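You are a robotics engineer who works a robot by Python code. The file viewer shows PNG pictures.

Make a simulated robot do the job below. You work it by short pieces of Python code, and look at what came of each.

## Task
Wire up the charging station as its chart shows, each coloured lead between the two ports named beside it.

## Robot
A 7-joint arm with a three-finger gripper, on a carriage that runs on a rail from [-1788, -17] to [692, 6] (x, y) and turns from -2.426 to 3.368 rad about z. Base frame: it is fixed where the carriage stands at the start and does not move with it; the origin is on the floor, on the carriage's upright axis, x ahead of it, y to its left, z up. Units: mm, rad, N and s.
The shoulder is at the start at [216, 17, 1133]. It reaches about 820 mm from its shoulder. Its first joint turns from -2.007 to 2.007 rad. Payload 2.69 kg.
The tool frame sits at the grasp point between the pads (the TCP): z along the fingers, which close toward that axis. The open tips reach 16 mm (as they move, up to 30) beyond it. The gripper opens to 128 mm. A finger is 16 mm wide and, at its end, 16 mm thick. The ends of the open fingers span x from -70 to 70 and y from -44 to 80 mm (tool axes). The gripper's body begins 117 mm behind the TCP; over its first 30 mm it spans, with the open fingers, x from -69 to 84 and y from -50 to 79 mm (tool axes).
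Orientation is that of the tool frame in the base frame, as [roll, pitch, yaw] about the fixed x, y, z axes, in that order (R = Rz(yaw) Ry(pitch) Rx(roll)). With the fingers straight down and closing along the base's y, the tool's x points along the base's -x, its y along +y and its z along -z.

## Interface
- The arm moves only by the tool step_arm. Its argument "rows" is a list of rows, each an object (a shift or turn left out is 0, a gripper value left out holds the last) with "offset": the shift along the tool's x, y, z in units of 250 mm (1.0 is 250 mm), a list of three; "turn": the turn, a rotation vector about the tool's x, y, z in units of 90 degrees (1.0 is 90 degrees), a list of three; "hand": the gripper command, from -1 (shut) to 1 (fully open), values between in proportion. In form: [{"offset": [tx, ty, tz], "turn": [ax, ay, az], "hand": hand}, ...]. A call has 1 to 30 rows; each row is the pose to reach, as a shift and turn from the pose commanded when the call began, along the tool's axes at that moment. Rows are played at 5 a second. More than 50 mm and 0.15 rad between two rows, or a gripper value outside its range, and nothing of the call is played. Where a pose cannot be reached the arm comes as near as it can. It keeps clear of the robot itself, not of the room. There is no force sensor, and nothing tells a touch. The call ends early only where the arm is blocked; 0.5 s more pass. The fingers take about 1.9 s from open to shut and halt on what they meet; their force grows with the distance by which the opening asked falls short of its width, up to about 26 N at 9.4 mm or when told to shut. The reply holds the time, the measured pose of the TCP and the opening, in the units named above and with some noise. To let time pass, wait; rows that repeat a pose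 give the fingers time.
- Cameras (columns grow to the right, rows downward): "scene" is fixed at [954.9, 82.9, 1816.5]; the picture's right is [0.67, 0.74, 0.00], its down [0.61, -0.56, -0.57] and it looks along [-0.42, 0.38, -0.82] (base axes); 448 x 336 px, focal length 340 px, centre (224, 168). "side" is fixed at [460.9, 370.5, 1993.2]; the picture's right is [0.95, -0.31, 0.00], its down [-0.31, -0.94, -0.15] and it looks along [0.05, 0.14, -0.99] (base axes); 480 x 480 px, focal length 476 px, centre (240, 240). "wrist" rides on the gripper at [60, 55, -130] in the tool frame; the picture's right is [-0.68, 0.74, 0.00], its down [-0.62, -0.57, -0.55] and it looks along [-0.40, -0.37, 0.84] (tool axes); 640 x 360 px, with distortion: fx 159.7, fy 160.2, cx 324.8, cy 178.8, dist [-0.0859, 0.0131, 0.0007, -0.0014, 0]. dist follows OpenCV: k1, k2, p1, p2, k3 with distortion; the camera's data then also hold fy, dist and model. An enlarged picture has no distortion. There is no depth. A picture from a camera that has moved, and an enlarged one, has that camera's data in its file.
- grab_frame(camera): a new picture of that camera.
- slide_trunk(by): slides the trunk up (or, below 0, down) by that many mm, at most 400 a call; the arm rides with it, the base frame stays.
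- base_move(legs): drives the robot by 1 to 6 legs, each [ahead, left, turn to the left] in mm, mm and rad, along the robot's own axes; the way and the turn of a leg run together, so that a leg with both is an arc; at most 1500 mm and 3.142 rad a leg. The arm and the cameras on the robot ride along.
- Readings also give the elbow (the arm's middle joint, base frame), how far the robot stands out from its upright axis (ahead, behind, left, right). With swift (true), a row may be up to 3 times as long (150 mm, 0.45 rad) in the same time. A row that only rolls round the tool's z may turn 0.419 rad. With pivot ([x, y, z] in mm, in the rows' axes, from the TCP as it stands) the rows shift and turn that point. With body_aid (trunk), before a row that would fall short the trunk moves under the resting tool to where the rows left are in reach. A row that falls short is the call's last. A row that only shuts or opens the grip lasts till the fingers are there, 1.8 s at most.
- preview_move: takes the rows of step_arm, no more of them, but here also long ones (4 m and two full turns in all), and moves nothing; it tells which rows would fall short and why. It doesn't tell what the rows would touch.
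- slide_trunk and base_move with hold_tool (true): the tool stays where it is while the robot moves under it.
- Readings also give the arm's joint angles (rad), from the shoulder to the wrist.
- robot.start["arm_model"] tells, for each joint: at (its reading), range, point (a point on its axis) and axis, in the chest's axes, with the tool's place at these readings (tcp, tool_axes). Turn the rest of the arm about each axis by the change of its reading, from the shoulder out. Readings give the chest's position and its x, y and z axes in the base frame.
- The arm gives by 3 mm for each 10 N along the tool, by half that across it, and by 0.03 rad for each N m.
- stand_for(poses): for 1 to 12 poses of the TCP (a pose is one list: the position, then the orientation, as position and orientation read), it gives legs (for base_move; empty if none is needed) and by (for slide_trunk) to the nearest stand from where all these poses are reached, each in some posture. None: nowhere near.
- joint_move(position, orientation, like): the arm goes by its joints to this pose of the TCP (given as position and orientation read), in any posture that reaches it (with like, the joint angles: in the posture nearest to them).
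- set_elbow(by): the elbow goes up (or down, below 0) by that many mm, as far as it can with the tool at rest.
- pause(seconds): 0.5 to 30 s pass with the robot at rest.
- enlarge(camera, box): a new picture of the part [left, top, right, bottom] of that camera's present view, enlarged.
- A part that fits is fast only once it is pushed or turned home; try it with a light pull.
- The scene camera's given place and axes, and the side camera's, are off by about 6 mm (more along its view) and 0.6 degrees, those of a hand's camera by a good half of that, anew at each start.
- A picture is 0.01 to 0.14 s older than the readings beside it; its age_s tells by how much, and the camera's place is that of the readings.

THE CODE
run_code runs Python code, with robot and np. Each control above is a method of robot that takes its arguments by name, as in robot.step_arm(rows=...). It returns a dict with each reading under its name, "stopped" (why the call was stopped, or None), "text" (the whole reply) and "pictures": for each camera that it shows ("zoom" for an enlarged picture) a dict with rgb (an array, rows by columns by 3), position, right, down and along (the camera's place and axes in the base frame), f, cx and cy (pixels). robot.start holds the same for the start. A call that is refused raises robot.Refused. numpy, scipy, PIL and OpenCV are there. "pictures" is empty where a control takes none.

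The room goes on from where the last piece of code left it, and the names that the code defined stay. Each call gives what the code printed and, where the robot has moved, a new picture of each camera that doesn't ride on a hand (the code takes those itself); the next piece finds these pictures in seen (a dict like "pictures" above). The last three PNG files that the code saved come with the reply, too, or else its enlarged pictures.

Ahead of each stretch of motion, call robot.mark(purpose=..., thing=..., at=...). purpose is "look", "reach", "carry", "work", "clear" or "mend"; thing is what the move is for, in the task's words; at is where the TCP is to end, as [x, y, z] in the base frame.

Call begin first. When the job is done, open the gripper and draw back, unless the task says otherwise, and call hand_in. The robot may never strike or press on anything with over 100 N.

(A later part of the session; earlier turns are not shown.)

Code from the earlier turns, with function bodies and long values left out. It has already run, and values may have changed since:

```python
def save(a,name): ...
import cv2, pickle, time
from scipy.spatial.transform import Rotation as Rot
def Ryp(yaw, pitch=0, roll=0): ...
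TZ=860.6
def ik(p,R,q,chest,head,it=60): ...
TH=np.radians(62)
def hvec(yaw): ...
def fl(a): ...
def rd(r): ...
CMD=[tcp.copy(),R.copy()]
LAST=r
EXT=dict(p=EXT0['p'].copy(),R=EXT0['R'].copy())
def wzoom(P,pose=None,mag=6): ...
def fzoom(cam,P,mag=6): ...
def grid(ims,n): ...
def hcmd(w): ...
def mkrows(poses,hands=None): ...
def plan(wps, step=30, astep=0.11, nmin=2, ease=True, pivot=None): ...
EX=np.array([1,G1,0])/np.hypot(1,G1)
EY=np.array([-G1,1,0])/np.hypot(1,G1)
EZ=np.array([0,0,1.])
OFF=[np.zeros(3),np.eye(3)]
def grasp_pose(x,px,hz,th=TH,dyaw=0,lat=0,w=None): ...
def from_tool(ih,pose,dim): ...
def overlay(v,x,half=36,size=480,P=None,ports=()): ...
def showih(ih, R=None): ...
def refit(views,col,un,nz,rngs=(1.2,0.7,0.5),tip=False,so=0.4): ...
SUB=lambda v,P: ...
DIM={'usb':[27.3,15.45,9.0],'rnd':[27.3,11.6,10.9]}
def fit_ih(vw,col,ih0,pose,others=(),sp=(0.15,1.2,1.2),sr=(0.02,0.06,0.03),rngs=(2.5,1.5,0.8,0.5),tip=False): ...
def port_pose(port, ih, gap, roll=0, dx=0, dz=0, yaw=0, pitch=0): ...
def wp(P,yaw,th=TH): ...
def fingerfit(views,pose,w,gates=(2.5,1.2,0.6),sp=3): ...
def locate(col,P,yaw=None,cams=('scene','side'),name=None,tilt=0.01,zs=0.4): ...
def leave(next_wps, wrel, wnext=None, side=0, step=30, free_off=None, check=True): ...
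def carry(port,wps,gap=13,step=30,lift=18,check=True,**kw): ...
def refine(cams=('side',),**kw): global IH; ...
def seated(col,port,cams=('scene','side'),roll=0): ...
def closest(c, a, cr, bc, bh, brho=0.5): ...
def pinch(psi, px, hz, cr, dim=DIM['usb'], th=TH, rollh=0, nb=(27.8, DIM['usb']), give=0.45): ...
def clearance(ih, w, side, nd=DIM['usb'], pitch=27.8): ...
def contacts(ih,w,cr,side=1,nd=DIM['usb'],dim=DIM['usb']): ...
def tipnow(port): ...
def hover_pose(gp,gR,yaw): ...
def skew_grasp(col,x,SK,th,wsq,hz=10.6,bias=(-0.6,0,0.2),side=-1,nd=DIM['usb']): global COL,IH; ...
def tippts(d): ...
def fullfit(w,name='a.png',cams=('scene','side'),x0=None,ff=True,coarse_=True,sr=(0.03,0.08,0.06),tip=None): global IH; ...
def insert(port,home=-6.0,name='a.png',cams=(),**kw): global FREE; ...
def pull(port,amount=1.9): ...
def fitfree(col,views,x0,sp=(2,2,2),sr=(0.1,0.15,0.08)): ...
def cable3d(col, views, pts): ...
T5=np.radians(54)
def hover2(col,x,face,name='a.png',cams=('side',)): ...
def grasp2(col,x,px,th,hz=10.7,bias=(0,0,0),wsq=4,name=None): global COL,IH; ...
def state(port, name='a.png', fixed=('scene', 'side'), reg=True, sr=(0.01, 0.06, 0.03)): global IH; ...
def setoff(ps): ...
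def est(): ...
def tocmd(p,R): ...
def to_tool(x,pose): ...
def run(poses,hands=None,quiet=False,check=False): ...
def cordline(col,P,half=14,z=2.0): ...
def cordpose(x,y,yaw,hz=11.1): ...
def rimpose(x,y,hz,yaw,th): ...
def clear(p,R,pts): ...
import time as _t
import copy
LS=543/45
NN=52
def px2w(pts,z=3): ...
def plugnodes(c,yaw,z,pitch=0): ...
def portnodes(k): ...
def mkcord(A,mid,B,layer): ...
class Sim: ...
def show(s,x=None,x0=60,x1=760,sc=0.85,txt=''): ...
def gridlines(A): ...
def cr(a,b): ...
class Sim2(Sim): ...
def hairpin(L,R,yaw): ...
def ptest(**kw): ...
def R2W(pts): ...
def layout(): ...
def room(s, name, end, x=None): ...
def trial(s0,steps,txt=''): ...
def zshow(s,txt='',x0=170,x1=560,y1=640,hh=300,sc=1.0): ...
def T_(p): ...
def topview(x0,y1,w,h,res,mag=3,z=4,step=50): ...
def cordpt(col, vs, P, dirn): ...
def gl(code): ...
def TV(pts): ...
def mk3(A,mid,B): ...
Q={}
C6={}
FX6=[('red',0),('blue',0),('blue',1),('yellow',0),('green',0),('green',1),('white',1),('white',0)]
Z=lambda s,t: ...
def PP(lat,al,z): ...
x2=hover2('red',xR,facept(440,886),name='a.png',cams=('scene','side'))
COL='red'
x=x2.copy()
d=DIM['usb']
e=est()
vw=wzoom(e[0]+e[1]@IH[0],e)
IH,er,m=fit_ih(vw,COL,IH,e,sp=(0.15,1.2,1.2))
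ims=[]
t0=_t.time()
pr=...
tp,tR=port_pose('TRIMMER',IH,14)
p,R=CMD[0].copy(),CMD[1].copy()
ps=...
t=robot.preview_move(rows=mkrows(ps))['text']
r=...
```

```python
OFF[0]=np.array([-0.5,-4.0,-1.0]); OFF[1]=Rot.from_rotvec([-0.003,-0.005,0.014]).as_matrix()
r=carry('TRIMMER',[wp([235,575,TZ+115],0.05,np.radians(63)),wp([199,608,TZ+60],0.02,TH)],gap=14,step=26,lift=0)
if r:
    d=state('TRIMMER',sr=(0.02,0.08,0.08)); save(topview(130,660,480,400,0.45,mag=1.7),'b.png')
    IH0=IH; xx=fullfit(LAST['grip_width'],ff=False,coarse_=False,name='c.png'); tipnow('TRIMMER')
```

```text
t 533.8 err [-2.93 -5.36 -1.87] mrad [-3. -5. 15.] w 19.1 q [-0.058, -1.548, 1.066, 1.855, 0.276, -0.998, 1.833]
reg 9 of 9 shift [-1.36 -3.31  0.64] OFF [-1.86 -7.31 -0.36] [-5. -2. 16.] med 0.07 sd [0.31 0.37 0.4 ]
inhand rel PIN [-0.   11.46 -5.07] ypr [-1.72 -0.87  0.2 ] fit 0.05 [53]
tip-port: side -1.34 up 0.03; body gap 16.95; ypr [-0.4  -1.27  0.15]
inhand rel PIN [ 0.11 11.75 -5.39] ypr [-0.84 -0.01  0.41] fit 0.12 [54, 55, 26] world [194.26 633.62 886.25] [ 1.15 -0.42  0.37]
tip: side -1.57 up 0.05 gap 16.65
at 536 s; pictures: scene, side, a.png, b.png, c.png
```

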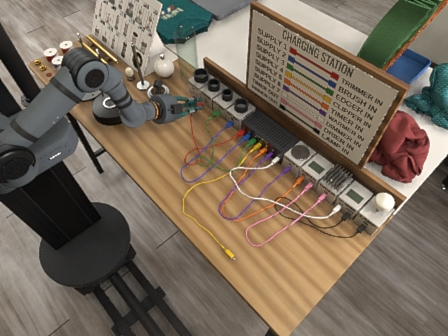

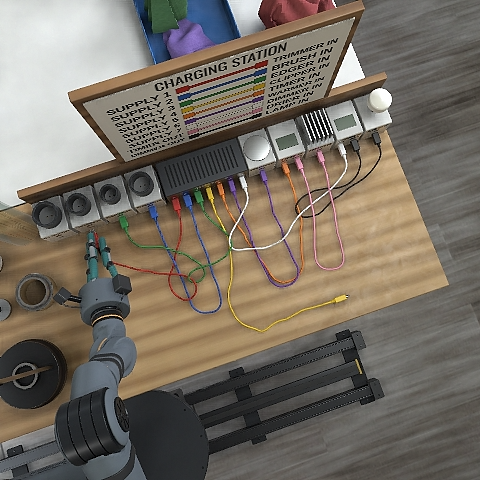

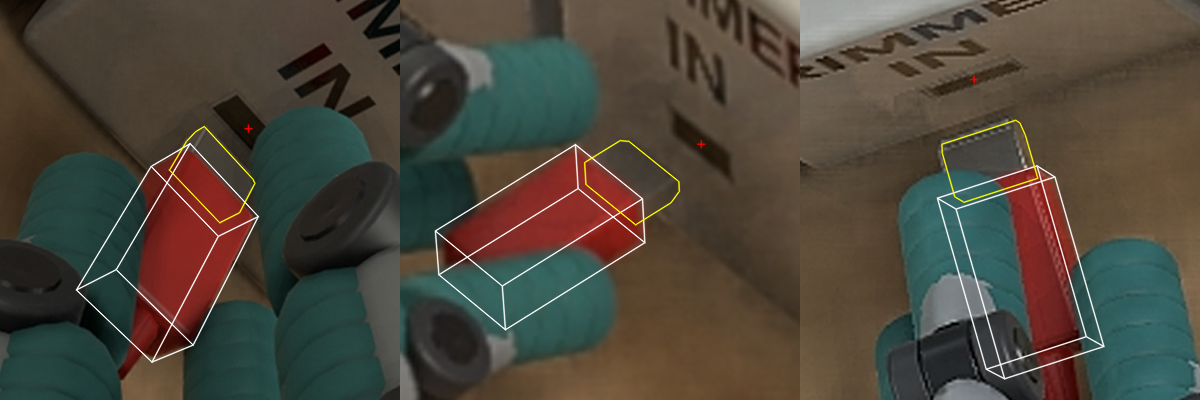

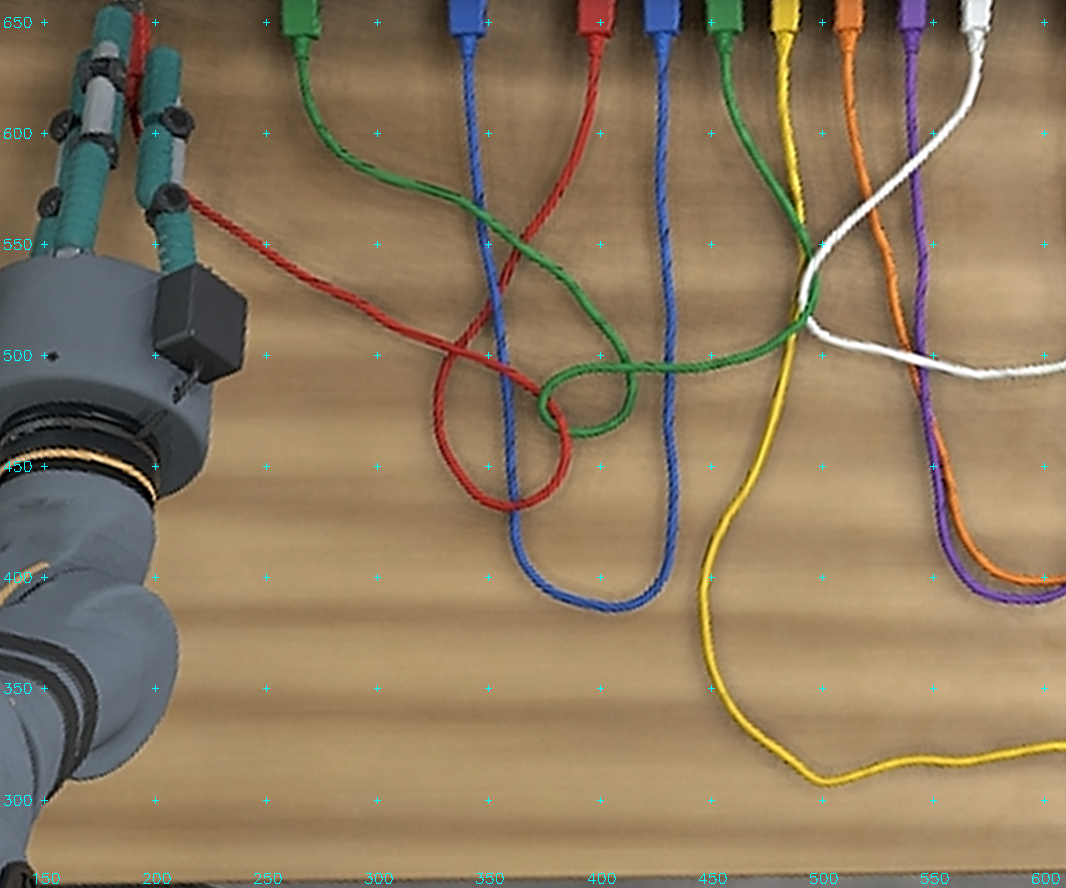

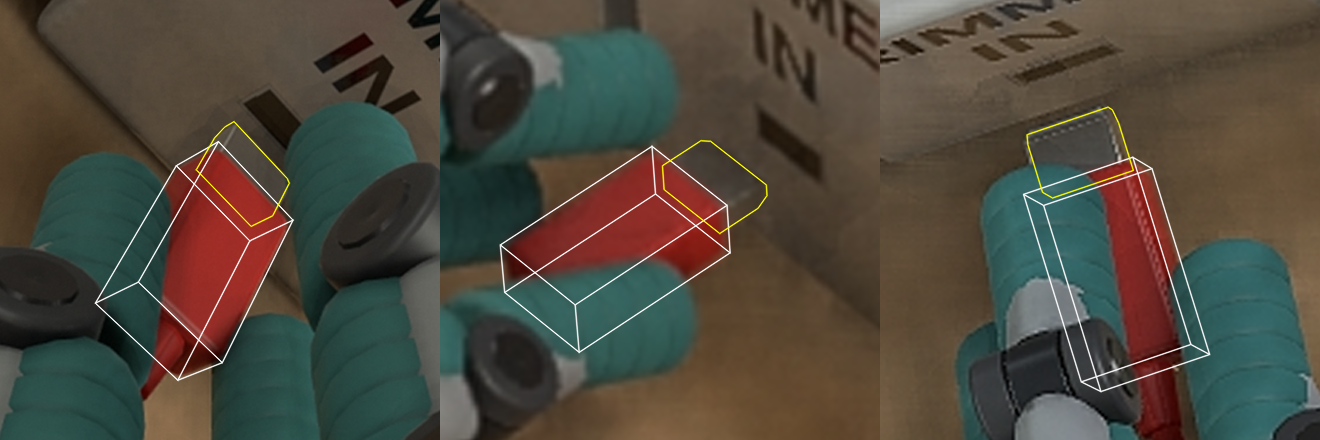

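```python
g=insert('TRIMMER',dx=0.2,dz=-0.1)
print('gap',g)
if g is not False and g<0.9:
    pull('TRIMMER'); state('TRIMMER',name='b.png',reg=False,sr=(0.02,0.1,0.05))
```

```text
t 538.2 err [-2.99 -7.84 -0.76] mrad [-11.  -3.  14.] w 19.1 q [-0.084, -1.527, 1.079, 1.822, 0.293, -0.974, 1.81]
reg 7 of 7 shift [-0.1  -3.36 -0.14] OFF [ -1.96 -10.66  -0.5 ] [-6.  0. 18.] med 0.05 sd [0.27 0.41 0.39]
inhand rel PIN [ 0.   11.73 -4.95] ypr [-1.35 -0.44  0.33] fit 0.05 [54]
tip-port: side 0.01 up -0.06; body gap 6.42; ypr [-0.41 -0.52  0.06]
t 540.3 err [ -1.98 -11.64  -0.86] mrad [-10.  -2.  14.] w 19.1 q [-0.103, -1.504, 1.086, 1.796, 0.281, -0.949, 1.805]
reg 7 of 7 shift [ 0.38  0.17 -0.25] OFF [ -1.56 -13.2   -0.75] [-8.  2. 19.] med 0.06 sd [0.23 0.39 0.37]
inhand rel PIN [ 0.   11.53 -4.59] ypr [-1.33  0.25  0.28] fit 0.04 [55]
tip-port: side 0.30 up 0.23; body gap 0.19; ypr [-0.35  0.07  0.12]
gap 0.19017849088577066
t 542.8 err [-2.17 -4.05 -1.26] mrad [-4. -4. 10.] w 19.1 q [-0.091, -1.518, 1.087, 1.803, 0.293, -0.972, 1.808]
reg 7 of 7 shift [ 0.01 -0.11 -0.13] OFF [-1.63 -5.51 -0.89] [-8.  3. 19.] med 0.06 sd [0.23 0.39 0.37]
hand came back 0.11 mm under the pull
inhand rel PIN [ 0.   11.51 -4.55] ypr [-1.42  0.08  0.25] fit 0.04 [54]
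tip-port: side 0.31 up 0.08; body gap 0.33; ypr [-0.43 -0.11  0.14]
at 544 s; pictures: scene, side, a.png, b.png
```

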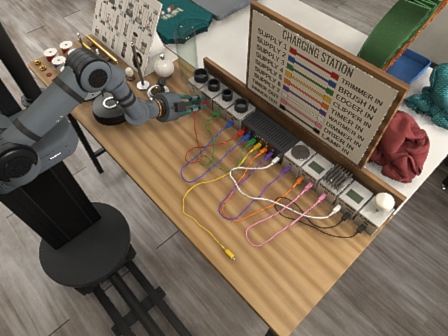

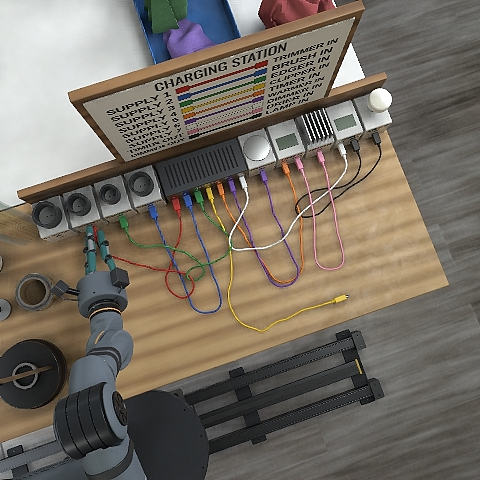

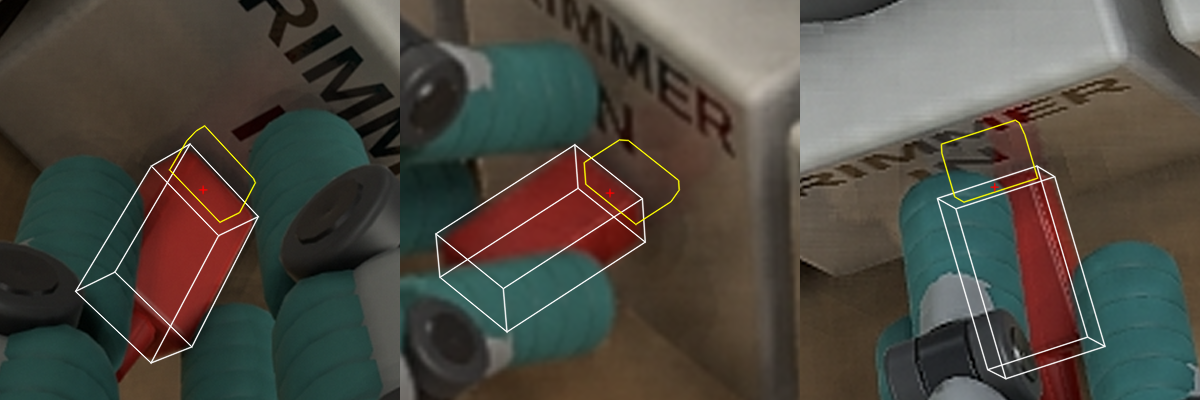

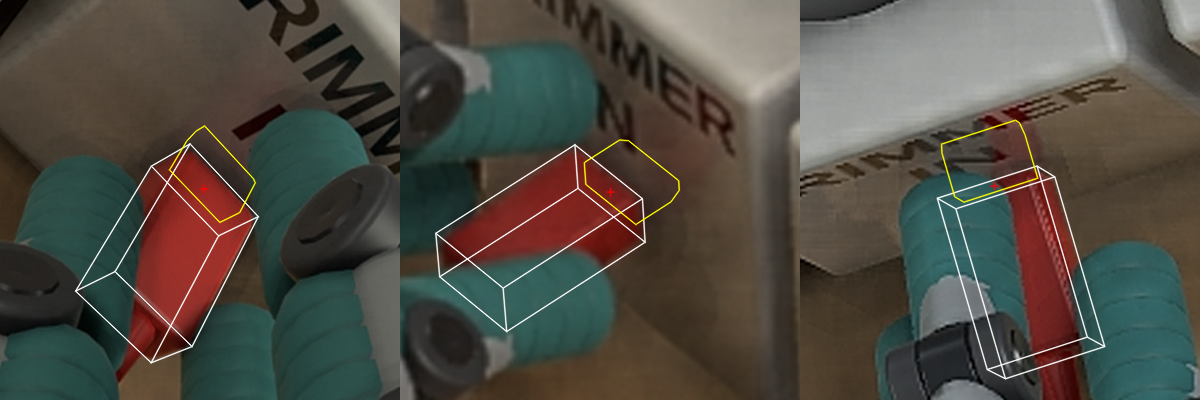

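```python
xY=locate('yellow',np.array([699,322,866]),yaw=-1.57,name='b.png')
C7=dict(C6)
C7['green']=mk3(portnodes('S3'),[(463,598,20),(478,573,16),(489,556,14),(497,533,13),(492,516,16),(470,503,16),(440,495,15),(413,495,17),(390,493,24),(375,484,26),(372,472,17),(385,464,9),(403,467,8),(414,481,9),(412,500,10),(398,518,10),(380,540,12),(360,555,15),(340,569,19),(300,580,16),(275,597,19)],portnodes('EDGER'))
C7['red']=mk3(portnodes('S1'),[(390,590,17),(370,560,9),(355,530,3.5),(342,510,3),(330,492,3),(328,465,4),(340,440,7),(358,432,9),(378,440,12),(386,460,15),(379,477,17),(360,492,16),(335,502,11),(300,515,8),(260,540,10),(220,567,16),(199,597,22)],portnodes('TRIMMER'))
C7['blue']=mk3(portnodes('BRUSH'),[(343,590,18),(348,560,12),(355,525,8.5),(359,470,3),(362,415,2),(376,394,2),(405,386,2),(426,397,2),(432,430,2),(431,500,4),(428,570,14)],portnodes('S2'))
C7['white']=mk3(portnodes('DIMIN'),[(812,602,22),(795,583,18),(750,560,14),(700,542,10),(660,520,9),(620,497,9),(575,491,6),(545,497,9),(515,506,9),(494,514,9),(491,528,15),(497,543,20),(515,560,22),(540,580,21),(562,601,22)],portnodes('S7'))
C7['yellow']=mk3(portnodes('S4'),[(485,595,18),(490,555,8),(488,520,3),(481,485,2),(468,445,2),(451,415,2),(446,385,2),(454,347,2),(478,320,2),(502,308,2),(545,317,2),(600,323,2)],plugnodes(xY[:2],xY[3],5.4))
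FX7=FX6+[('red',1)]
PS2=[dict(EI=6e5,mu=.6,mp=170,rho=1,mc=.6,gj=1.0),dict(EI=8e5,mu=.7,mp=200,rho=1,mc=.8,gj=1.4)]
S4_=[]
for kw in PS2:
    s=Sim2(C7,FX7,**kw); s.go(0.8,damp=300); s.go(0.3,damp=30); S4_.append(s)
py={'low':[[660,360,70,-1.3],[540,450,90,-0.6],[380,510,90,-0.1],[200,540,80,0.15]],'mid':[[660,360,100,-1.3],[540,450,170,-0.6],[380,510,190,-0.1],[200,550,140,0.15]],'high':[[660,350,130,-1.3],[560,440,260,-0.6],[400,510,300,-0.1],[210,560,200,0.15]]}
ims=[]; t0=_t.time()
for j,s0 in enumerate(S4_):
    ims.append(Z(s0,'now'))
    for k,w in py.items():
        s=copy.deepcopy(s0); o=s.move('yellow',1,w+[[126,608,60,0.05]],'CLIPPER',snaps=40)
        T=[round(max(float(np.linalg.norm(np.diff(x[i*NN:(i+1)*NN],axis=0),axis=1).max()/LS-1) for x in o)*6000*LS) for i in range(s.n)]
        ims.append(Z(s,k)); print(j,k,dict(zip(s.names,T)))
save(grid(ims,4),'a.png'); print(_t.time()-t0)
```

```text
yellow at [697.07 322.16 866.79] ypr [-89.38   0.05  -0.2 ] fit 0.10 [81, 88]
length 551; length 552; length 535; length 540; length 533; 0 low {'green': 260, 'white': 349, 'yellow': 497, 'red': 273, 'blue': 90}
0 mid {'green': 234, 'white': 342, 'yellow': 424, 'red': 273, 'blue': 69}
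0 high {'green': 244, 'white': 335, 'yellow': 344, 'red': 272, 'blue': 13}
1 low {'green': 327, 'white': 477, 'yellow': 507, 'red': 350, 'blue': 125}
1 mid {'green': 337, 'white': 468, 'yellow': 361, 'red': 349, 'blue': 59}
1 high {'green': 310, 'white': 446, 'yellow': 388, 'red': 348, 'blue': 42}
42.17622208595276
at 546 s; pictures: b.png, a.png
```

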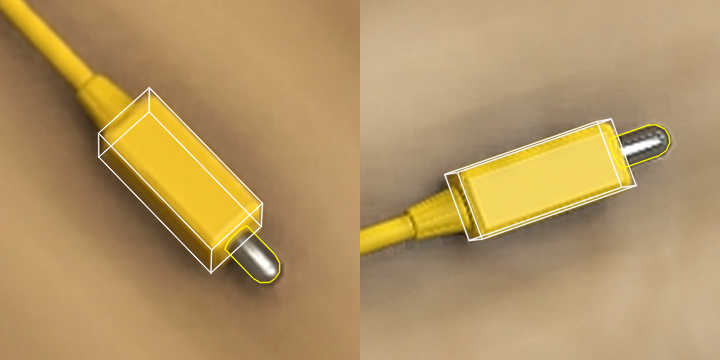

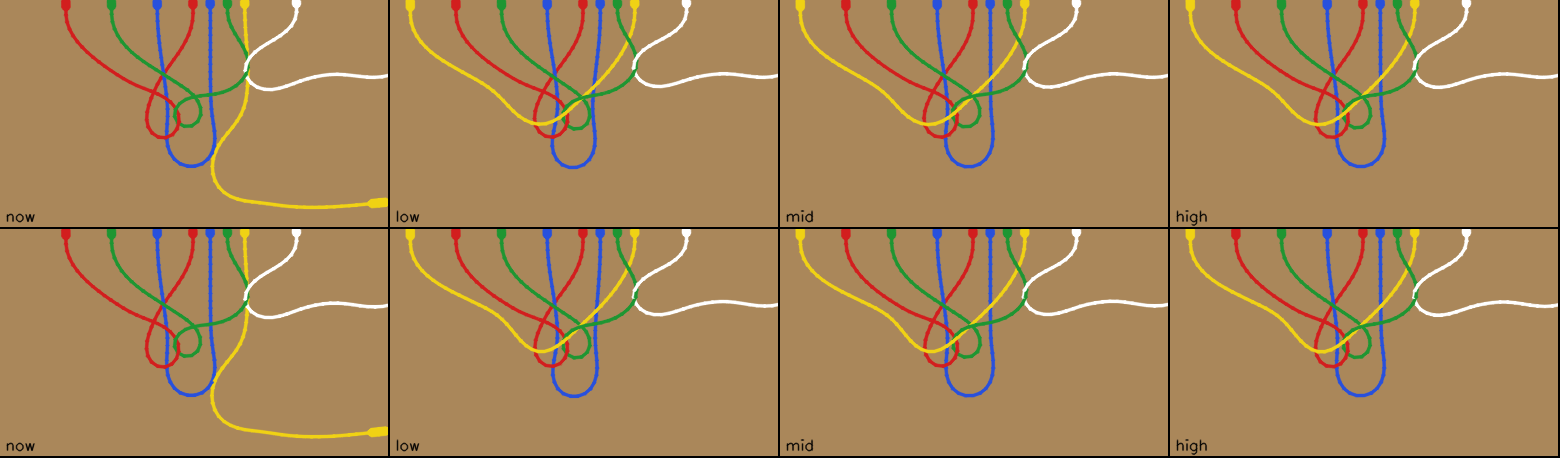

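```python
xY[2]=TZ+5.45
gp,gR=grasp_pose(xY,-12.7,10.7,T5,w=10.6); hp,hR=hover_pose(gp,gR,0); print(gp,hp)
OFF[0]=np.array([0.0,-3.0,0.0]); OFF[1]=Rot.from_rotvec([-0.003,-0.003,0.012]).as_matrix()
wps=[wp([260,575,TZ+85],-0.05,np.radians(61)),wp([450,510,TZ+105],-0.5,np.radians(59)),wp([610,385,TZ+72],-1.3,np.radians(56)),tocmd(hp,hR)]
ps=plan([(CMD[0]+EZ*36-EY*24,CMD[1])]+wps+[tocmd(gp,gR)],step=36); print(len(ps))
t=robot.preview_move(rows=mkrows(ps[:30]))['text']; print(t)
q=np.array(LAST['joint angles']); ch=np.array(LAST['chest position'])
for p,R in ps:
    q,e_,pts=ik(p,R,q,ch,0.003); print(p.round(),q.round(2),'%.4f'%e_,pts[5].round())
```

```text
[671.09 321.88 890.44] [656.13 331.17 915.21]
22
every row is in reach
[198. 618. 929.] [-0.07 -1.54  1.02  1.85  0.3  -0.96  1.81] 0.0000 [ 200.  371. 1059.]
[200. 600. 949.] [-0.02 -1.59  0.94  1.94  0.3  -0.96  1.81] 0.0000 [ 202.  352. 1080.]
[226. 580. 958.] [ 0.03 -1.59  0.89  2.    0.27 -0.96  1.82] 0.0000 [ 221.  333. 1091.]
[260. 563. 964.] [ 0.08 -1.57  0.85  2.04  0.22 -0.96  1.84] 0.0000 [ 245.  318. 1099.]
[290. 550. 969.] [ 0.12 -1.54  0.83  2.06  0.21 -0.94  1.84] 0.0000 [ 263.  307. 1106.]
[323. 539. 974.] [ 0.14 -1.51  0.81  2.07  0.22 -0.92  1.83] 0.0000 [ 280.  300. 1112.]
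[356. 530. 978.] [ 0.16 -1.48  0.79  2.07  0.24 -0.89  1.81] 0.0000 [ 295.  295. 1118.]
[389. 521. 982.] [ 0.17 -1.45  0.78  2.06  0.29 -0.86  1.78] 0.0000 [ 308.  293. 1123.]
[419. 511. 984.] [ 0.17 -1.42  0.77  2.05  0.36 -0.83  1.74] 0.0000 [ 319.  292. 1127.]
[445. 499. 985.] [ 0.17 -1.39  0.77  2.04  0.45 -0.81  1.7 ] 0.0000 [ 327.  291. 1129.]
[468. 487. 984.] [ 0.16 -1.37  0.76  2.04  0.55 -0.81  1.66] 0.0000 [ 331.  290. 1129.]
[489. 473. 982.] [ 0.15 -1.35  0.77  2.04  0.68 -0.82  1.61] 0.0000 [ 334.  292. 1129.]
[508. 459. 979.] [ 0.13 -1.33  0.77  2.03  0.81 -0.84  1.58] 0.0000 [ 336.  295. 1127.]
[527. 444. 974.] [ 0.1  -1.29  0.78  2.02  0.94 -0.85  1.54] 0.0000 [ 339.  300. 1124.]
[545. 428. 969.] [ 0.07 -1.25  0.8   2.01  1.07 -0.87  1.51] 0.0000 [ 344.  307. 1121.]
[564. 412. 963.] [ 0.03 -1.2   0.82  1.98  1.18 -0.89  1.48] 0.0000 [ 352.  314. 1117.]
[584. 395. 957.] [-0.   -1.13  0.84  1.95  1.29 -0.9   1.45] 0.0000 [ 364.  320. 1112.]
[606. 377. 949.] [-0.04 -1.06  0.87  1.9   1.38 -0.9   1.4 ] 0.0000 [ 380.  327. 1107.]
[630. 356. 937.] [-0.09 -0.95  0.92  1.83  1.5  -0.9   1.35] 0.0000 [ 402.  336. 1099.]
[652. 337. 919.] [-0.1  -0.88  0.98  1.76  1.54 -0.9   1.33] 0.0000 [ 426.  336. 1084.]
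[666. 328. 901.] [-0.08 -0.87  1.04  1.72  1.49 -0.89  1.35] 0.0000 [ 440.  328. 1066.]
[671. 325. 890.] [-0.07 -0.87  1.08  1.69  1.46 -0.89  1.37] 0.0000 [ 445.  325. 1056.]
at 548 s; pictures: scene, side
```

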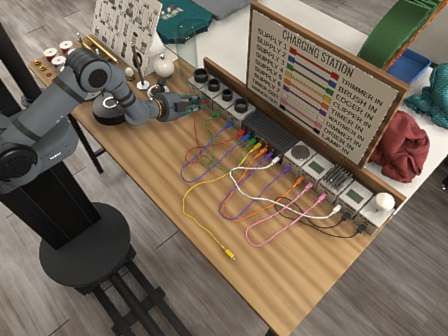

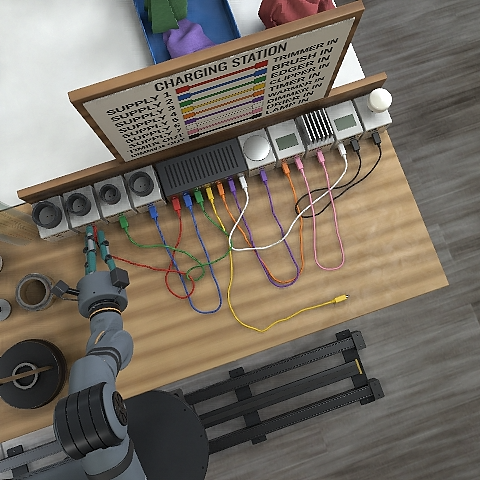

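```python
robot.mark(purpose='reach',thing='yellow lead, plug for CLIPPER IN',at=fl(gp))
r=leave(wps,26,22,step=36); time.sleep(0.4); p,R=rd(r); print('reading-CMD',p-CMD[0],Rot.from_matrix(R@CMD[1].T).as_rotvec()*1000)
OFF[0]=p-CMD[0]+np.array([-1.5,-1,0])
e=est(); fv=[fzoom(c,e[0]+e[1]@[0,0,20]) for c in ('scene','side')]
y,m=fingerfit(fv,e,LAST['grip_width'],gates=(4,2.5,1.2,0.6),sp=3); setoff([e[0]+y,e[1]]); print('fingers',y,m,OFF[0]); e=est()
vw=wzoom(xY[:3],e); vs=[SUB(vw,xY[:3])]; d=xY[6:]
un=lambda z:(xY[:3]+z[:3]*[2,2,.05],Ryp(xY[3]+z[3]*.02,0,0),d)
z,er,m,E=refit(vs,'yellow',un,4,(2.5,1.5,0.8,0.5)); x2=xY.copy(); x2[:3]=un(z)[0]; print('plug by wrist - by fixed',x2[:3]-xY[:3],'fit %.2f'%er,m)
save(grid([overlay(v,xY,40,440,P=xY[:3]) for v in [vw]+fv],3),'a.png')
seated('red','TRIMMER'); seated('red','S1'); seated('green','EDGER'); seated('green','S3');
save(topview(130,660,480,400,0.45,mag=1.7),'b.png')
```

```text
t 553.8 err [-1.73  2.83  1.59] mrad [-7. -6. 17.] w 21.7 q [-0.127, -0.841, 0.974, 1.78, 1.508, -0.901, 1.337]
reading-CMD [-1.73  2.83  1.59] [-6.97 -6.15 17.33]
fingers [0.05 1.97 1.38] [148, 176] [-3.18  3.81  2.97]
plug by wrist - by fixed [ 0.1  -0.07  0.  ] fit 0.04 [74]
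TRIMMER red front: side -0.18 up -0.15 gap -0.04 ypr [ 0.27  2.45 -1.68] fit 0.08 [98, 101]
S1 red front: side -0.05 up -0.29 gap -0.02 ypr [-2.5   0.58 -3.02] fit 0.09 [86, 100]
EDGER green front: side -0.32 up -0.28 gap -0.22 ypr [0.44 1.01 4.53] fit 0.09 [92, 99]
S3 green front: side -0.04 up -0.09 gap -0.63 ypr [ 0.09  1.77 -4.69] fit 0.08 [86, 76]
at 554 s; pictures: scene, side, a.png, b.png
```

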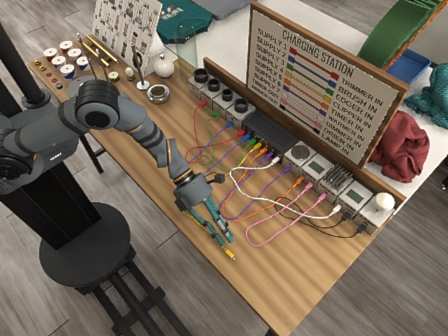

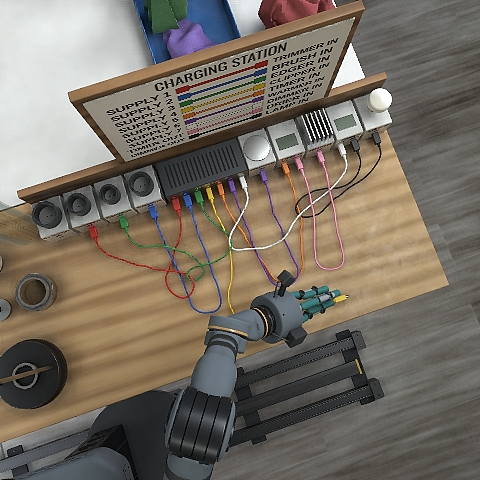

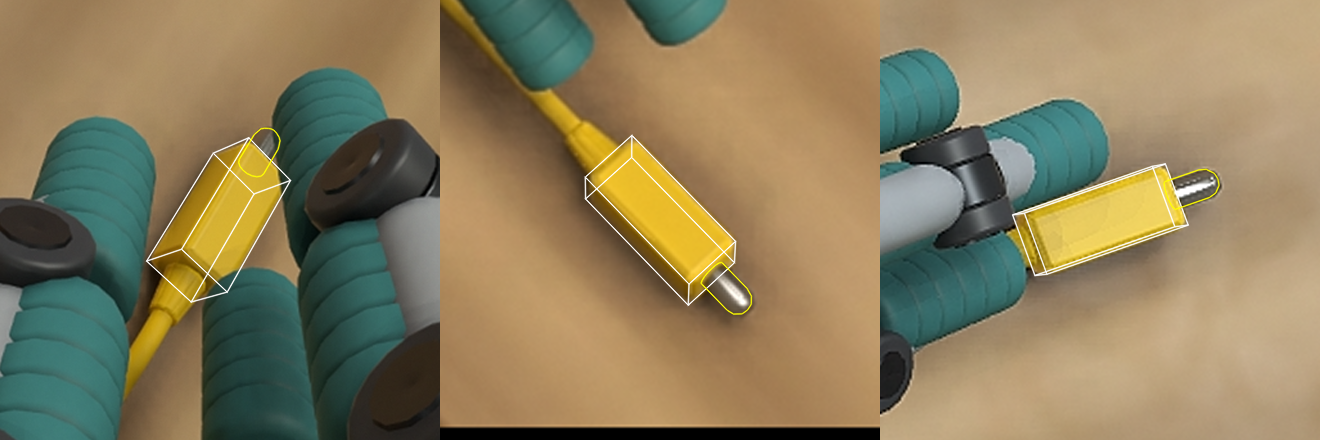

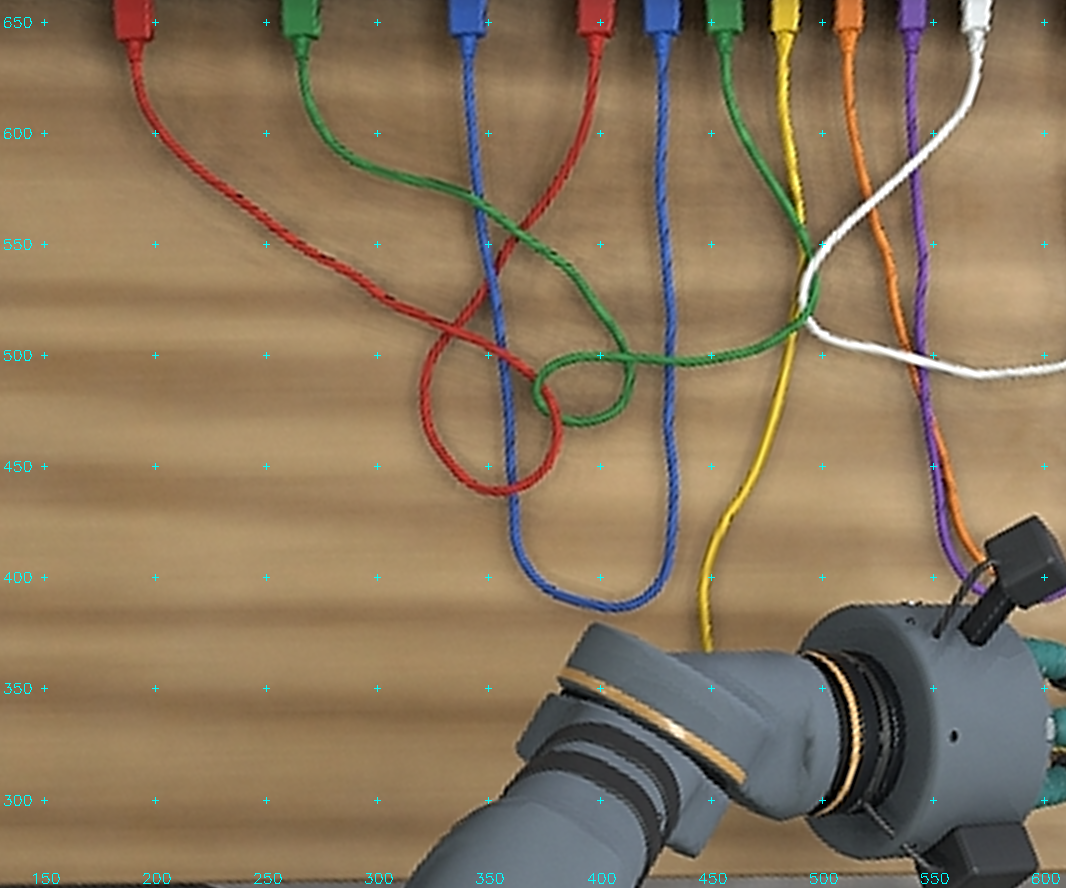

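```python
x2[2]=TZ+5.8
r=grasp2('yellow',x2,-12.7,T5,bias=(0,0.2,0.2),name='a.png')
print(rd(r)[0]-CMD[0],clearance(IH,14.5,1,pitch=73))
OFFg=[OFF[0].copy(),OFF[1].copy()]
OFF[0]=np.array([-1.0,-6.0,-0.5]); OFF[1]=Rot.from_rotvec([-0.005,-0.002,0.016]).as_matrix()
tp,tR=port_pose('CLIPPER',IH,14); p,R=CMD[0].copy(),CMD[1].copy()
W1=[(p+EZ*18,R),wp([655,355,TZ+105],-1.35,np.radians(57)),wp([545,440,TZ+175],-0.75,np.radians(62)),wp([390,510,TZ+190],-0.15,np.radians(63)),wp([250,545,TZ+160],0.1,np.radians(61))]
W2=[wp([170,570,TZ+115],0.12,np.radians(58)),wp([126,606,TZ+60],0.05,np.radians(55)),tocmd(tp-EY*12+EZ*12,tR),tocmd(tp,tR),tocmd(tp+EY*18,tR)]
ps=plan(W1+W2,step=38); print(len(ps),robot.preview_move(rows=mkrows(ps[:30]))['text'])
q=np.array(LAST['joint angles']); ch=np.array(LAST['chest position'])
def clear(p,R,pts):
    rod=np.array([30,383.]); dist=lambda P:np.hypot(np.linalg.norm(P[:2]-rod),max(0,P[2]-1171))
    u=np.linspace(0,1,12)[:,None]
    return 'cam %.0f body %.0f wrist %.0f fore %.0f upper %.0f'%(dist(p+R@EXT['p'])-25,min(dist(p+R@[0,0,-z]) for z in (120,150,180))-62,min(dist(P) for P in pts[5]+u*(p+R@[0,0,-180]-pts[5]))-55,min(dist(P) for P in pts[5]+u*(pts[3]-pts[5]))-55,min(dist(P) for P in pts[1]+u*(pts[3]-pts[1]))-65)
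for p_,R_ in ps:
    q,e_,pts=ik(p_,R_,q,ch,0.003); print(p_.round(),q.round(2),'%.3f'%e_,clear(p_,R_,pts),pts[3].round())
```

```text
t 555.7 err [0.73 3.   2.58] mrad [-10.  -8.  12.] w 14.5 q [-0.082, -0.829, 1.061, 1.721, 1.421, -0.89, 1.384]
inhand rel PIN [ 0.01 11.45 -2.69] ypr [-0.95  8.    0.15] fit 0.05 [37]
[0.73 3.   2.58] (np.float64(43.93), np.float64(0.41))
26 every row is in reach
[674. 318. 908.] [-0.09 -0.82  1.01  1.75  1.45 -0.87  1.35] 0.000 cam 546 body 441 wrist 368 fore 337 upper 311 [ 375.  222. 1276.]
[667. 329. 942.] [-0.09 -0.85  0.9   1.81  1.44 -0.86  1.3 ] 0.000 cam 533 body 432 wrist 359 fore 333 upper 311 [ 362.  213. 1302.]
[651. 348. 973.] [-0.06 -0.91  0.81  1.88  1.38 -0.85  1.3 ] 0.000 cam 510 body 415 wrist 343 fore 325 upper 312 [ 347.  203. 1323.]
[636. 364. 994.] [-0.03 -0.97  0.75  1.93  1.3  -0.83  1.31] 0.000 cam 489 body 401 wrist 330 fore 318 upper 314 [ 335.  192. 1337.]
[ 620.  379. 1010.] [ 0.01 -1.04  0.7   1.98  1.2  -0.82  1.33] 0.000 cam 467 body 387 wrist 320 fore 312 upper 319 [ 325.  180. 1349.]
[ 602.  392. 1025.] [ 0.06 -1.11  0.66  2.01  1.09 -0.8   1.37] 0.000 cam 445 body 374 wrist 312 fore 308 upper 324 [ 317.  168. 1358.]
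[ 583.  406. 1037.] [ 0.11 -1.18  0.62  2.05  0.96 -0.78  1.41] 0.000 cam 423 body 362 wrist 307 fore 305 upper 331 [ 309.  155. 1365.]
[ 562.  419. 1047.] [ 0.16 -1.24  0.59  2.07  0.81 -0.76  1.46] 0.000 cam 402 body 351 wrist 304 fore 303 upper 337 [ 304.  143. 1370.]
[ 541.  432. 1053.] [ 0.2  -1.29  0.57  2.08  0.66 -0.73  1.52] 0.000 cam 381 body 341 wrist 303 fore 303 upper 342 [ 300.  133. 1373.]
[ 519.  444. 1058.] [ 0.24 -1.33  0.56  2.08  0.49 -0.7   1.59] 0.000 cam 362 body 332 wrist 303 fore 303 upper 347 [ 297.  125. 1375.]
[ 495.  457. 1061.] [ 0.28 -1.36  0.56  2.07  0.31 -0.67  1.68] 0.000 cam 343 body 323 wrist 305 fore 305 upper 351 [ 295.  118. 1376.]
[ 470.  469. 1065.] [ 0.3  -1.39  0.55  2.07  0.11 -0.67  1.78] 0.000 cam 323 body 313 wrist 305 fore 305 upper 353 [ 294.  114. 1377.]
[ 443.  480. 1067.] [ 0.31 -1.4   0.55  2.06 -0.06 -0.67  1.88] 0.000 cam 303 body 302 wrist 303 fore 304 upper 353 [ 292.  114. 1378.]
[ 415.  491. 1069.] [ 0.29 -1.4   0.55  2.06 -0.18 -0.69  1.96] 0.000 cam 282 body 288 wrist 293 fore 298 upper 351 [ 290.  116. 1378.]
[ 385.  502. 1069.] [ 0.27 -1.41  0.54  2.07 -0.25 -0.7   1.99] 0.000 cam 259 body 271 wrist 277 fore 287 upper 346 [ 285.  121. 1379.]
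[ 353.  511. 1066.] [ 0.25 -1.44  0.55  2.08 -0.3  -0.72  2.01] 0.000 cam 234 body 250 wrist 257 fore 272 upper 339 [ 279.  128. 1379.]
[ 318.  520. 1059.] [ 0.23 -1.46  0.56  2.09 -0.31 -0.73  2.02] 0.000 cam 207 body 225 wrist 233 fore 253 upper 329 [ 271.  137. 1377.]
[ 282.  528. 1049.] [ 0.2  -1.51  0.58  2.09 -0.28 -0.75  2.  ] 0.000 cam 179 body 198 wrist 207 fore 230 upper 316 [ 261.  149. 1373.]
[ 249.  537. 1038.] [ 0.17 -1.57  0.6   2.09 -0.19 -0.75  1.95] 0.000 cam 153 body 169 wrist 177 fore 201 upper 300 [ 247.  163. 1368.]
[ 216.  546. 1024.] [ 0.14 -1.63  0.64  2.08 -0.06 -0.74  1.89] 0.000 cam 128 body 139 wrist 146 fore 169 upper 279 [ 230.  178. 1361.]
[ 185.  557. 1005.] [ 0.1  -1.68  0.69  2.05  0.06 -0.73  1.82] 0.000 cam 109 body 110 wrist 117 fore 136 upper 252 [ 212.  195. 1351.]
[159. 570. 984.] [ 0.04 -1.71  0.75  2.    0.19 -0.72  1.76] 0.000 cam 102 body 87 wrist 92 fore 105 upper 222 [ 194.  215. 1337.]
[137. 589. 959.] [-0.03 -1.72  0.84  1.92  0.36 -0.7   1.67] 0.000 cam 109 body 67 wrist 64 fore 69 upper 185 [ 173.  239. 1317.]
[124. 604. 928.] [-0.11 -1.7   0.93  1.84  0.51 -0.69  1.6 ] 0.000 cam 124 body 60 wrist 43 fore 43 upper 149 [ 156.  262. 1295.]
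[124. 622. 911.] [-0.16 -1.64  1.    1.76  0.5  -0.67  1.6 ] 0.000 cam 143 body 72 wrist 42 fore 42 upper 129 [ 154.  279. 1278.]
[123. 636. 911.] [-0.2  -1.6   1.01  1.72  0.5  -0.64  1.57] 0.000 cam 156 body 81 wrist 45 fore 45 upper 123 [ 155.  286. 1274.]
at 557 s; pictures: scene, side, a.png
```

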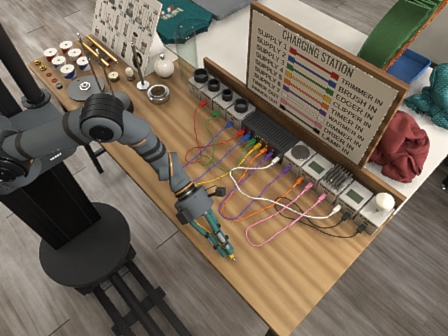

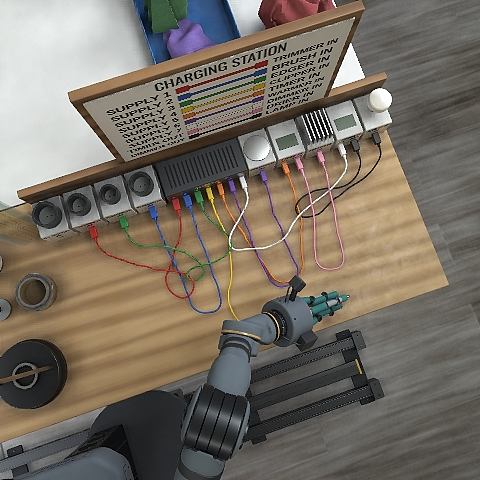

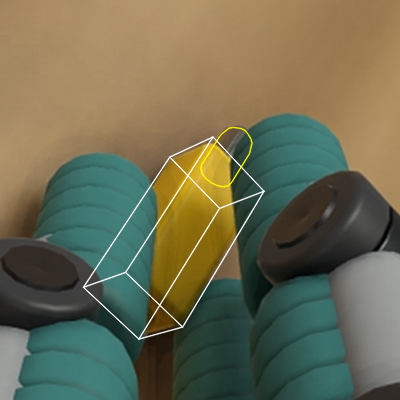

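```python
OFFc=[OFF[0].copy(),OFF[1].copy()]; OFF[0],OFF[1]=OFFg[0].copy(),OFFg[1].copy()
IH0=IH; xx=fullfit(LAST['grip_width'],ff=True,coarse_=False,name='a.png'); print(clearance(IH,14.5,1,pitch=73),OFF[0]); print(xx[:3]-xY[:3])
e=est(); IHb=to_tool(x2,e); print('from the earlier table pose',showih(IHb),clearance(IHb,14.5,1,pitch=73))
```

```text
fingers [ 1.76 -0.24  0.95] [151, 139]
inhand rel PIN [ 0.14 11.61 -2.88] ypr [-0.6   8.64  0.17] fit 0.08 [36, 3, 26, 9, 0, 8] world [696.55 321.68 866.95] [-89.97   0.64   0.09]
(np.float64(44.13), np.float64(0.26)) [-1.42  3.77  4.12]
[-0.52 -0.48  0.9 ]
from the earlier table pose inhand rel PIN [-0.26 12.3  -3.34] ypr [-0.    8.05 -0.2 ] (np.float64(43.8), np.float64(1.15))
at 560 s; pictures: a.png
```

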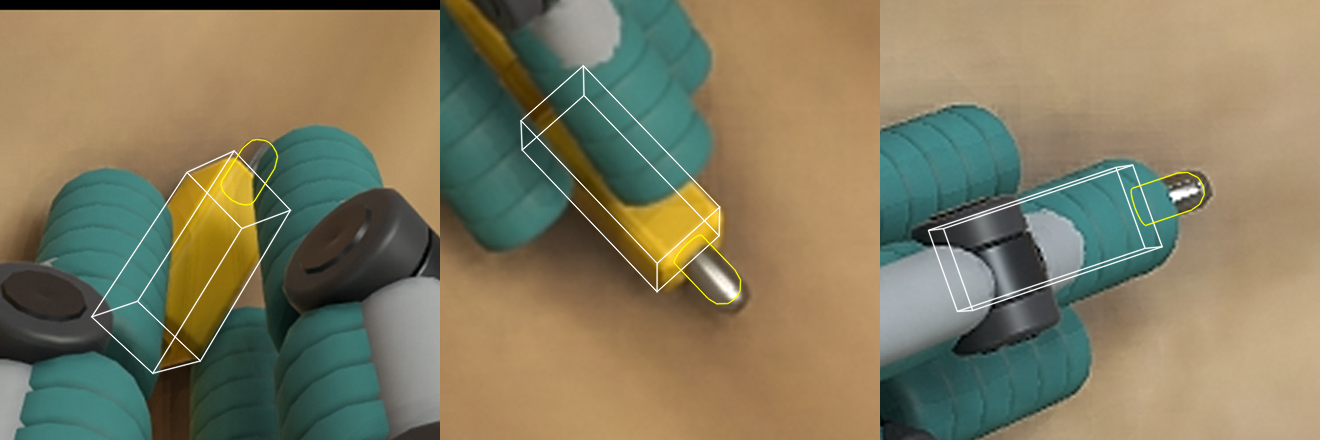

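```python
e=est(); x0=x2.copy(); x0[2]=TZ+5.9
ims=[]
for dx_ in (0,0.6):
    xt=x0.copy(); xt[:3]+=hvec(x0[3])*dx_
    for c in ('scene','side'): ims.append(overlay(fzoom(c,xt[:3]),xt,13,400,P=xt[:3]+hvec(x0[3])*15))
    ih=to_tool(xt,e); print(dx_,showih(ih),clearance(ih,14.5,1,pitch=73))
save(grid(ims,4),'a.png')
```

```text
0 inhand rel PIN [-0.26 12.29 -3.24] ypr [-0.    8.05 -0.2 ] (np.float64(43.8), np.float64(1.15))
0.6 inhand rel PIN [-0.26 12.88 -3.16] ypr [-0.    8.05 -0.2 ] (np.float64(43.8), np.float64(1.75))
at 562 s; pictures: a.png
```

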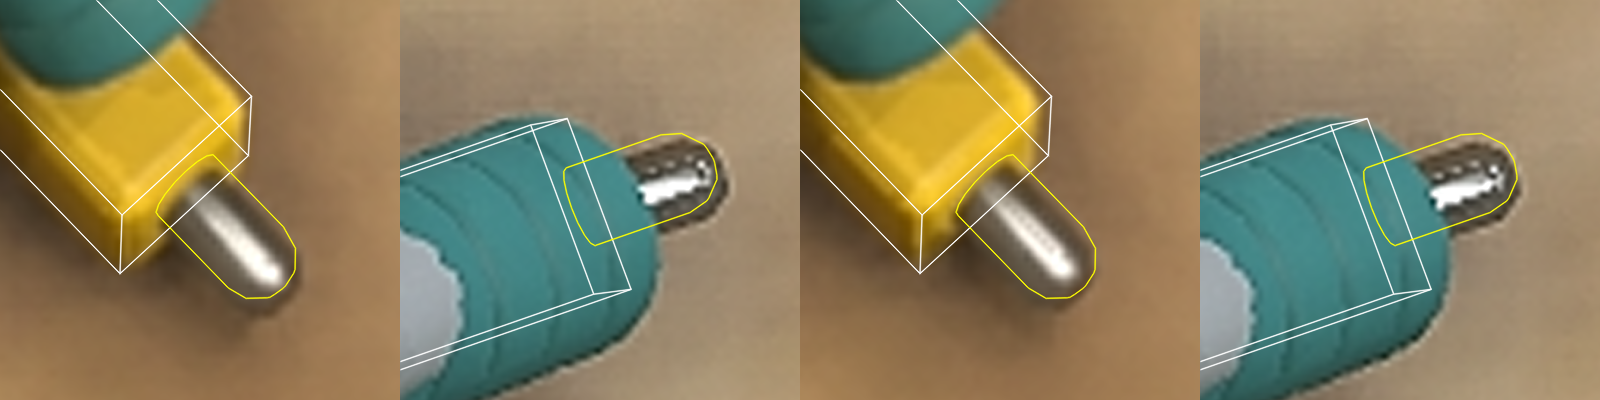

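```python
xt=x0.copy(); xt[:3]+=hvec(x0[3])*0.4; IH=to_tool(xt,est()); IH=(np.array([0.1,IH[0][1],IH[0][2]]),IH[1]); print(showih(IH))
OFF[0],OFF[1]=OFFc[0].copy(),OFFc[1].copy()
tp,tR=port_pose('CLIPPER',IH,14)
robot.mark(purpose='carry',thing='yellow lead, plug to CLIPPER IN',at=fl(tp))
ps=plan(W1,step=32); print(len(ps))
r=run(ps); time.sleep(0.6); save(topview(130,660,480,400,0.45,mag=1.7),'a.png')
v=fzoom('scene',[390,490,TZ+50],3.2); save(cv2.resize(v['rgb'],(1008,756),interpolation=cv2.INTER_CUBIC),'b.png')
```

```text
inhand rel PIN [-0.1  12.69 -3.19] ypr [-0.    8.05 -0.2 ]
21
t 566.8 err [-3.39 -2.   -1.44] mrad [-9. -5. 11.] w 14.5 q [0.15, -1.532, 0.585, 2.124, -0.206, -0.757, 1.953]
at 568 s; pictures: scene, side, a.png, b.png
```

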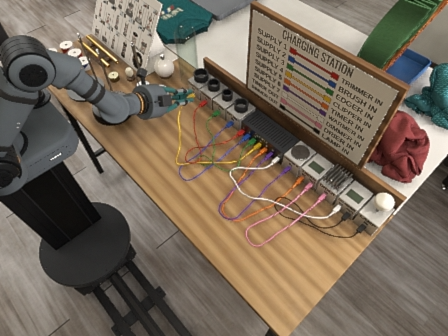

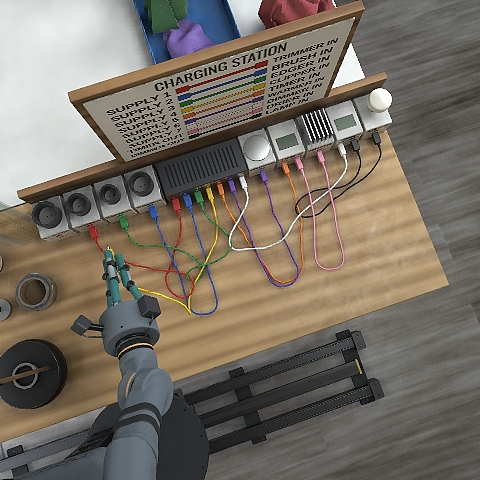

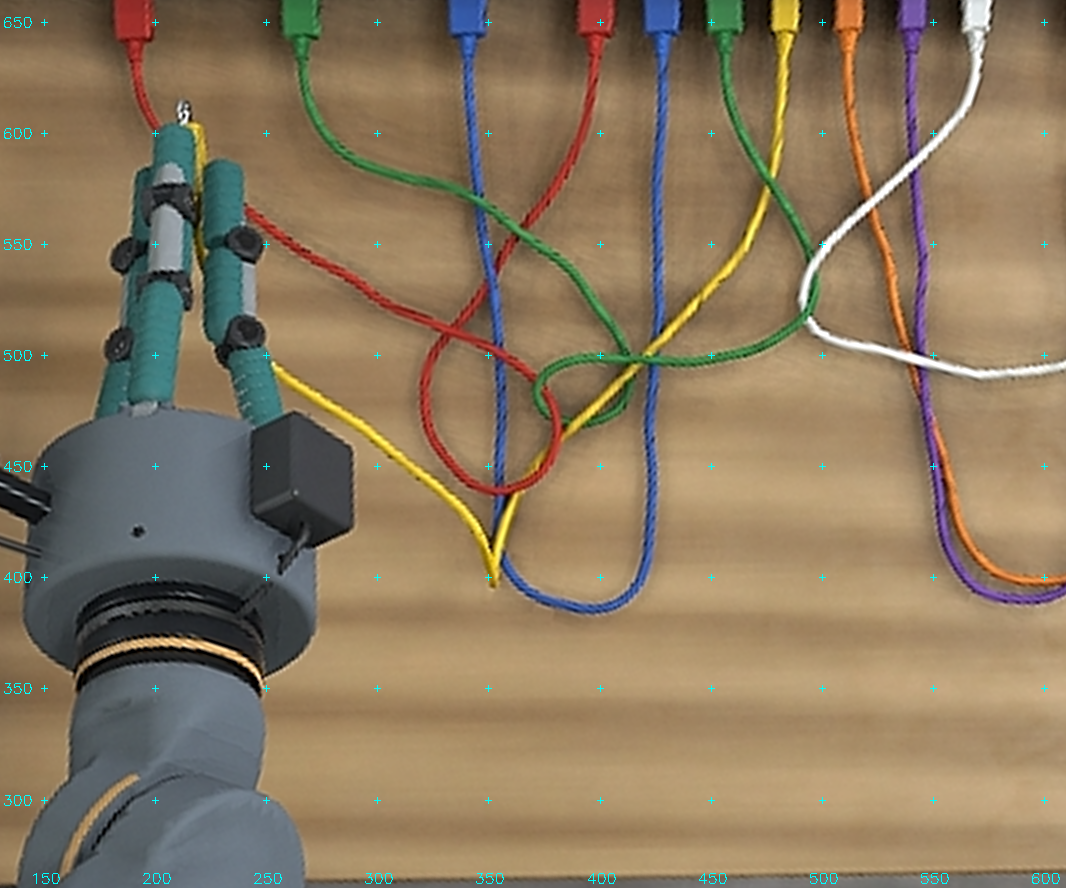

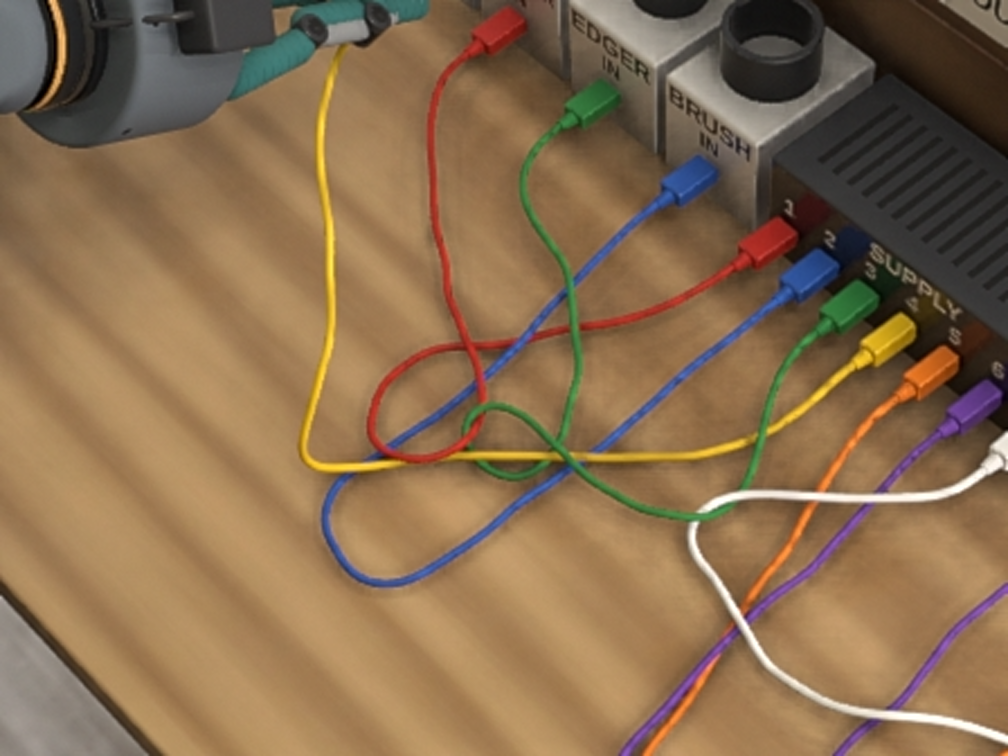

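```python
print(LAST['elbow'],LAST['joint angles'])
OFF[0]=np.array([-1.5,-6.5,-0.5]); OFF[1]=Rot.from_rotvec([-0.005,-0.002,0.016]).as_matrix()
r=carry('CLIPPER',[wp([175,570,TZ+115],0.12,np.radians(58)),wp([128,604,TZ+60],0.05,np.radians(55))],gap=14,step=26,lift=0)
if r:
    print(r['elbow']); q=np.array(r['joint angles']); _,_,pts=ik(CMD[0],CMD[1],q,np.array(r['chest position']),0.003); print(clear(CMD[0],CMD[1],pts))
    IH1=IH; d=state('CLIPPER'); save(topview(60,680,520,400,0.5,mag=1.6),'b.png')
    xx=fullfit(LAST['grip_width'],ff=False,coarse_=False,name='c.png'); tipnow('CLIPPER'); print(clearance(IH,14.5,1,pitch=73))
```

```text
[249.2, 162.1, 1372.0] [0.15, -1.532, 0.585, 2.124, -0.206, -0.757, 1.953]
t 573.1 err [-3.01 -6.62 -2.6 ] mrad [-8. -8. 19.] w 14.5 q [-0.173, -1.641, 0.976, 1.829, 0.52, -0.717, 1.62]
[149.4, 274.7, 1282.9]
cam 139 body 67 wrist 39 fore 39 upper 129
reg 6 of 6 shift [-0.49 -2.86 -1.5 ] OFF [-1.99 -9.36 -2.  ] [-5.  1. 18.] med 0.15 sd [0.51 1.05 0.94]
inhand rel PIN [ 0.01 11.68 -2.55] ypr [-1.23  7.07  0.07] fit 0.11 [34]
tip-port: side -0.08 up -1.11; body gap 17.76; ypr [-1.12 -0.97  0.25]
inhand rel PIN [ 0.19 11.79 -2.77] ypr [-0.83  7.56  1.29] fit 0.10 [34, 2, 46, 8, 24, 7] world [121.74 631.74 885.08] [-0.06 -0.48  1.52]
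tip: side -0.05 up -1.15 gap 17.68
(np.float64(44.22), np.float64(0.94))
at 576 s; pictures: scene, side, a.png, b.png, c.png
```

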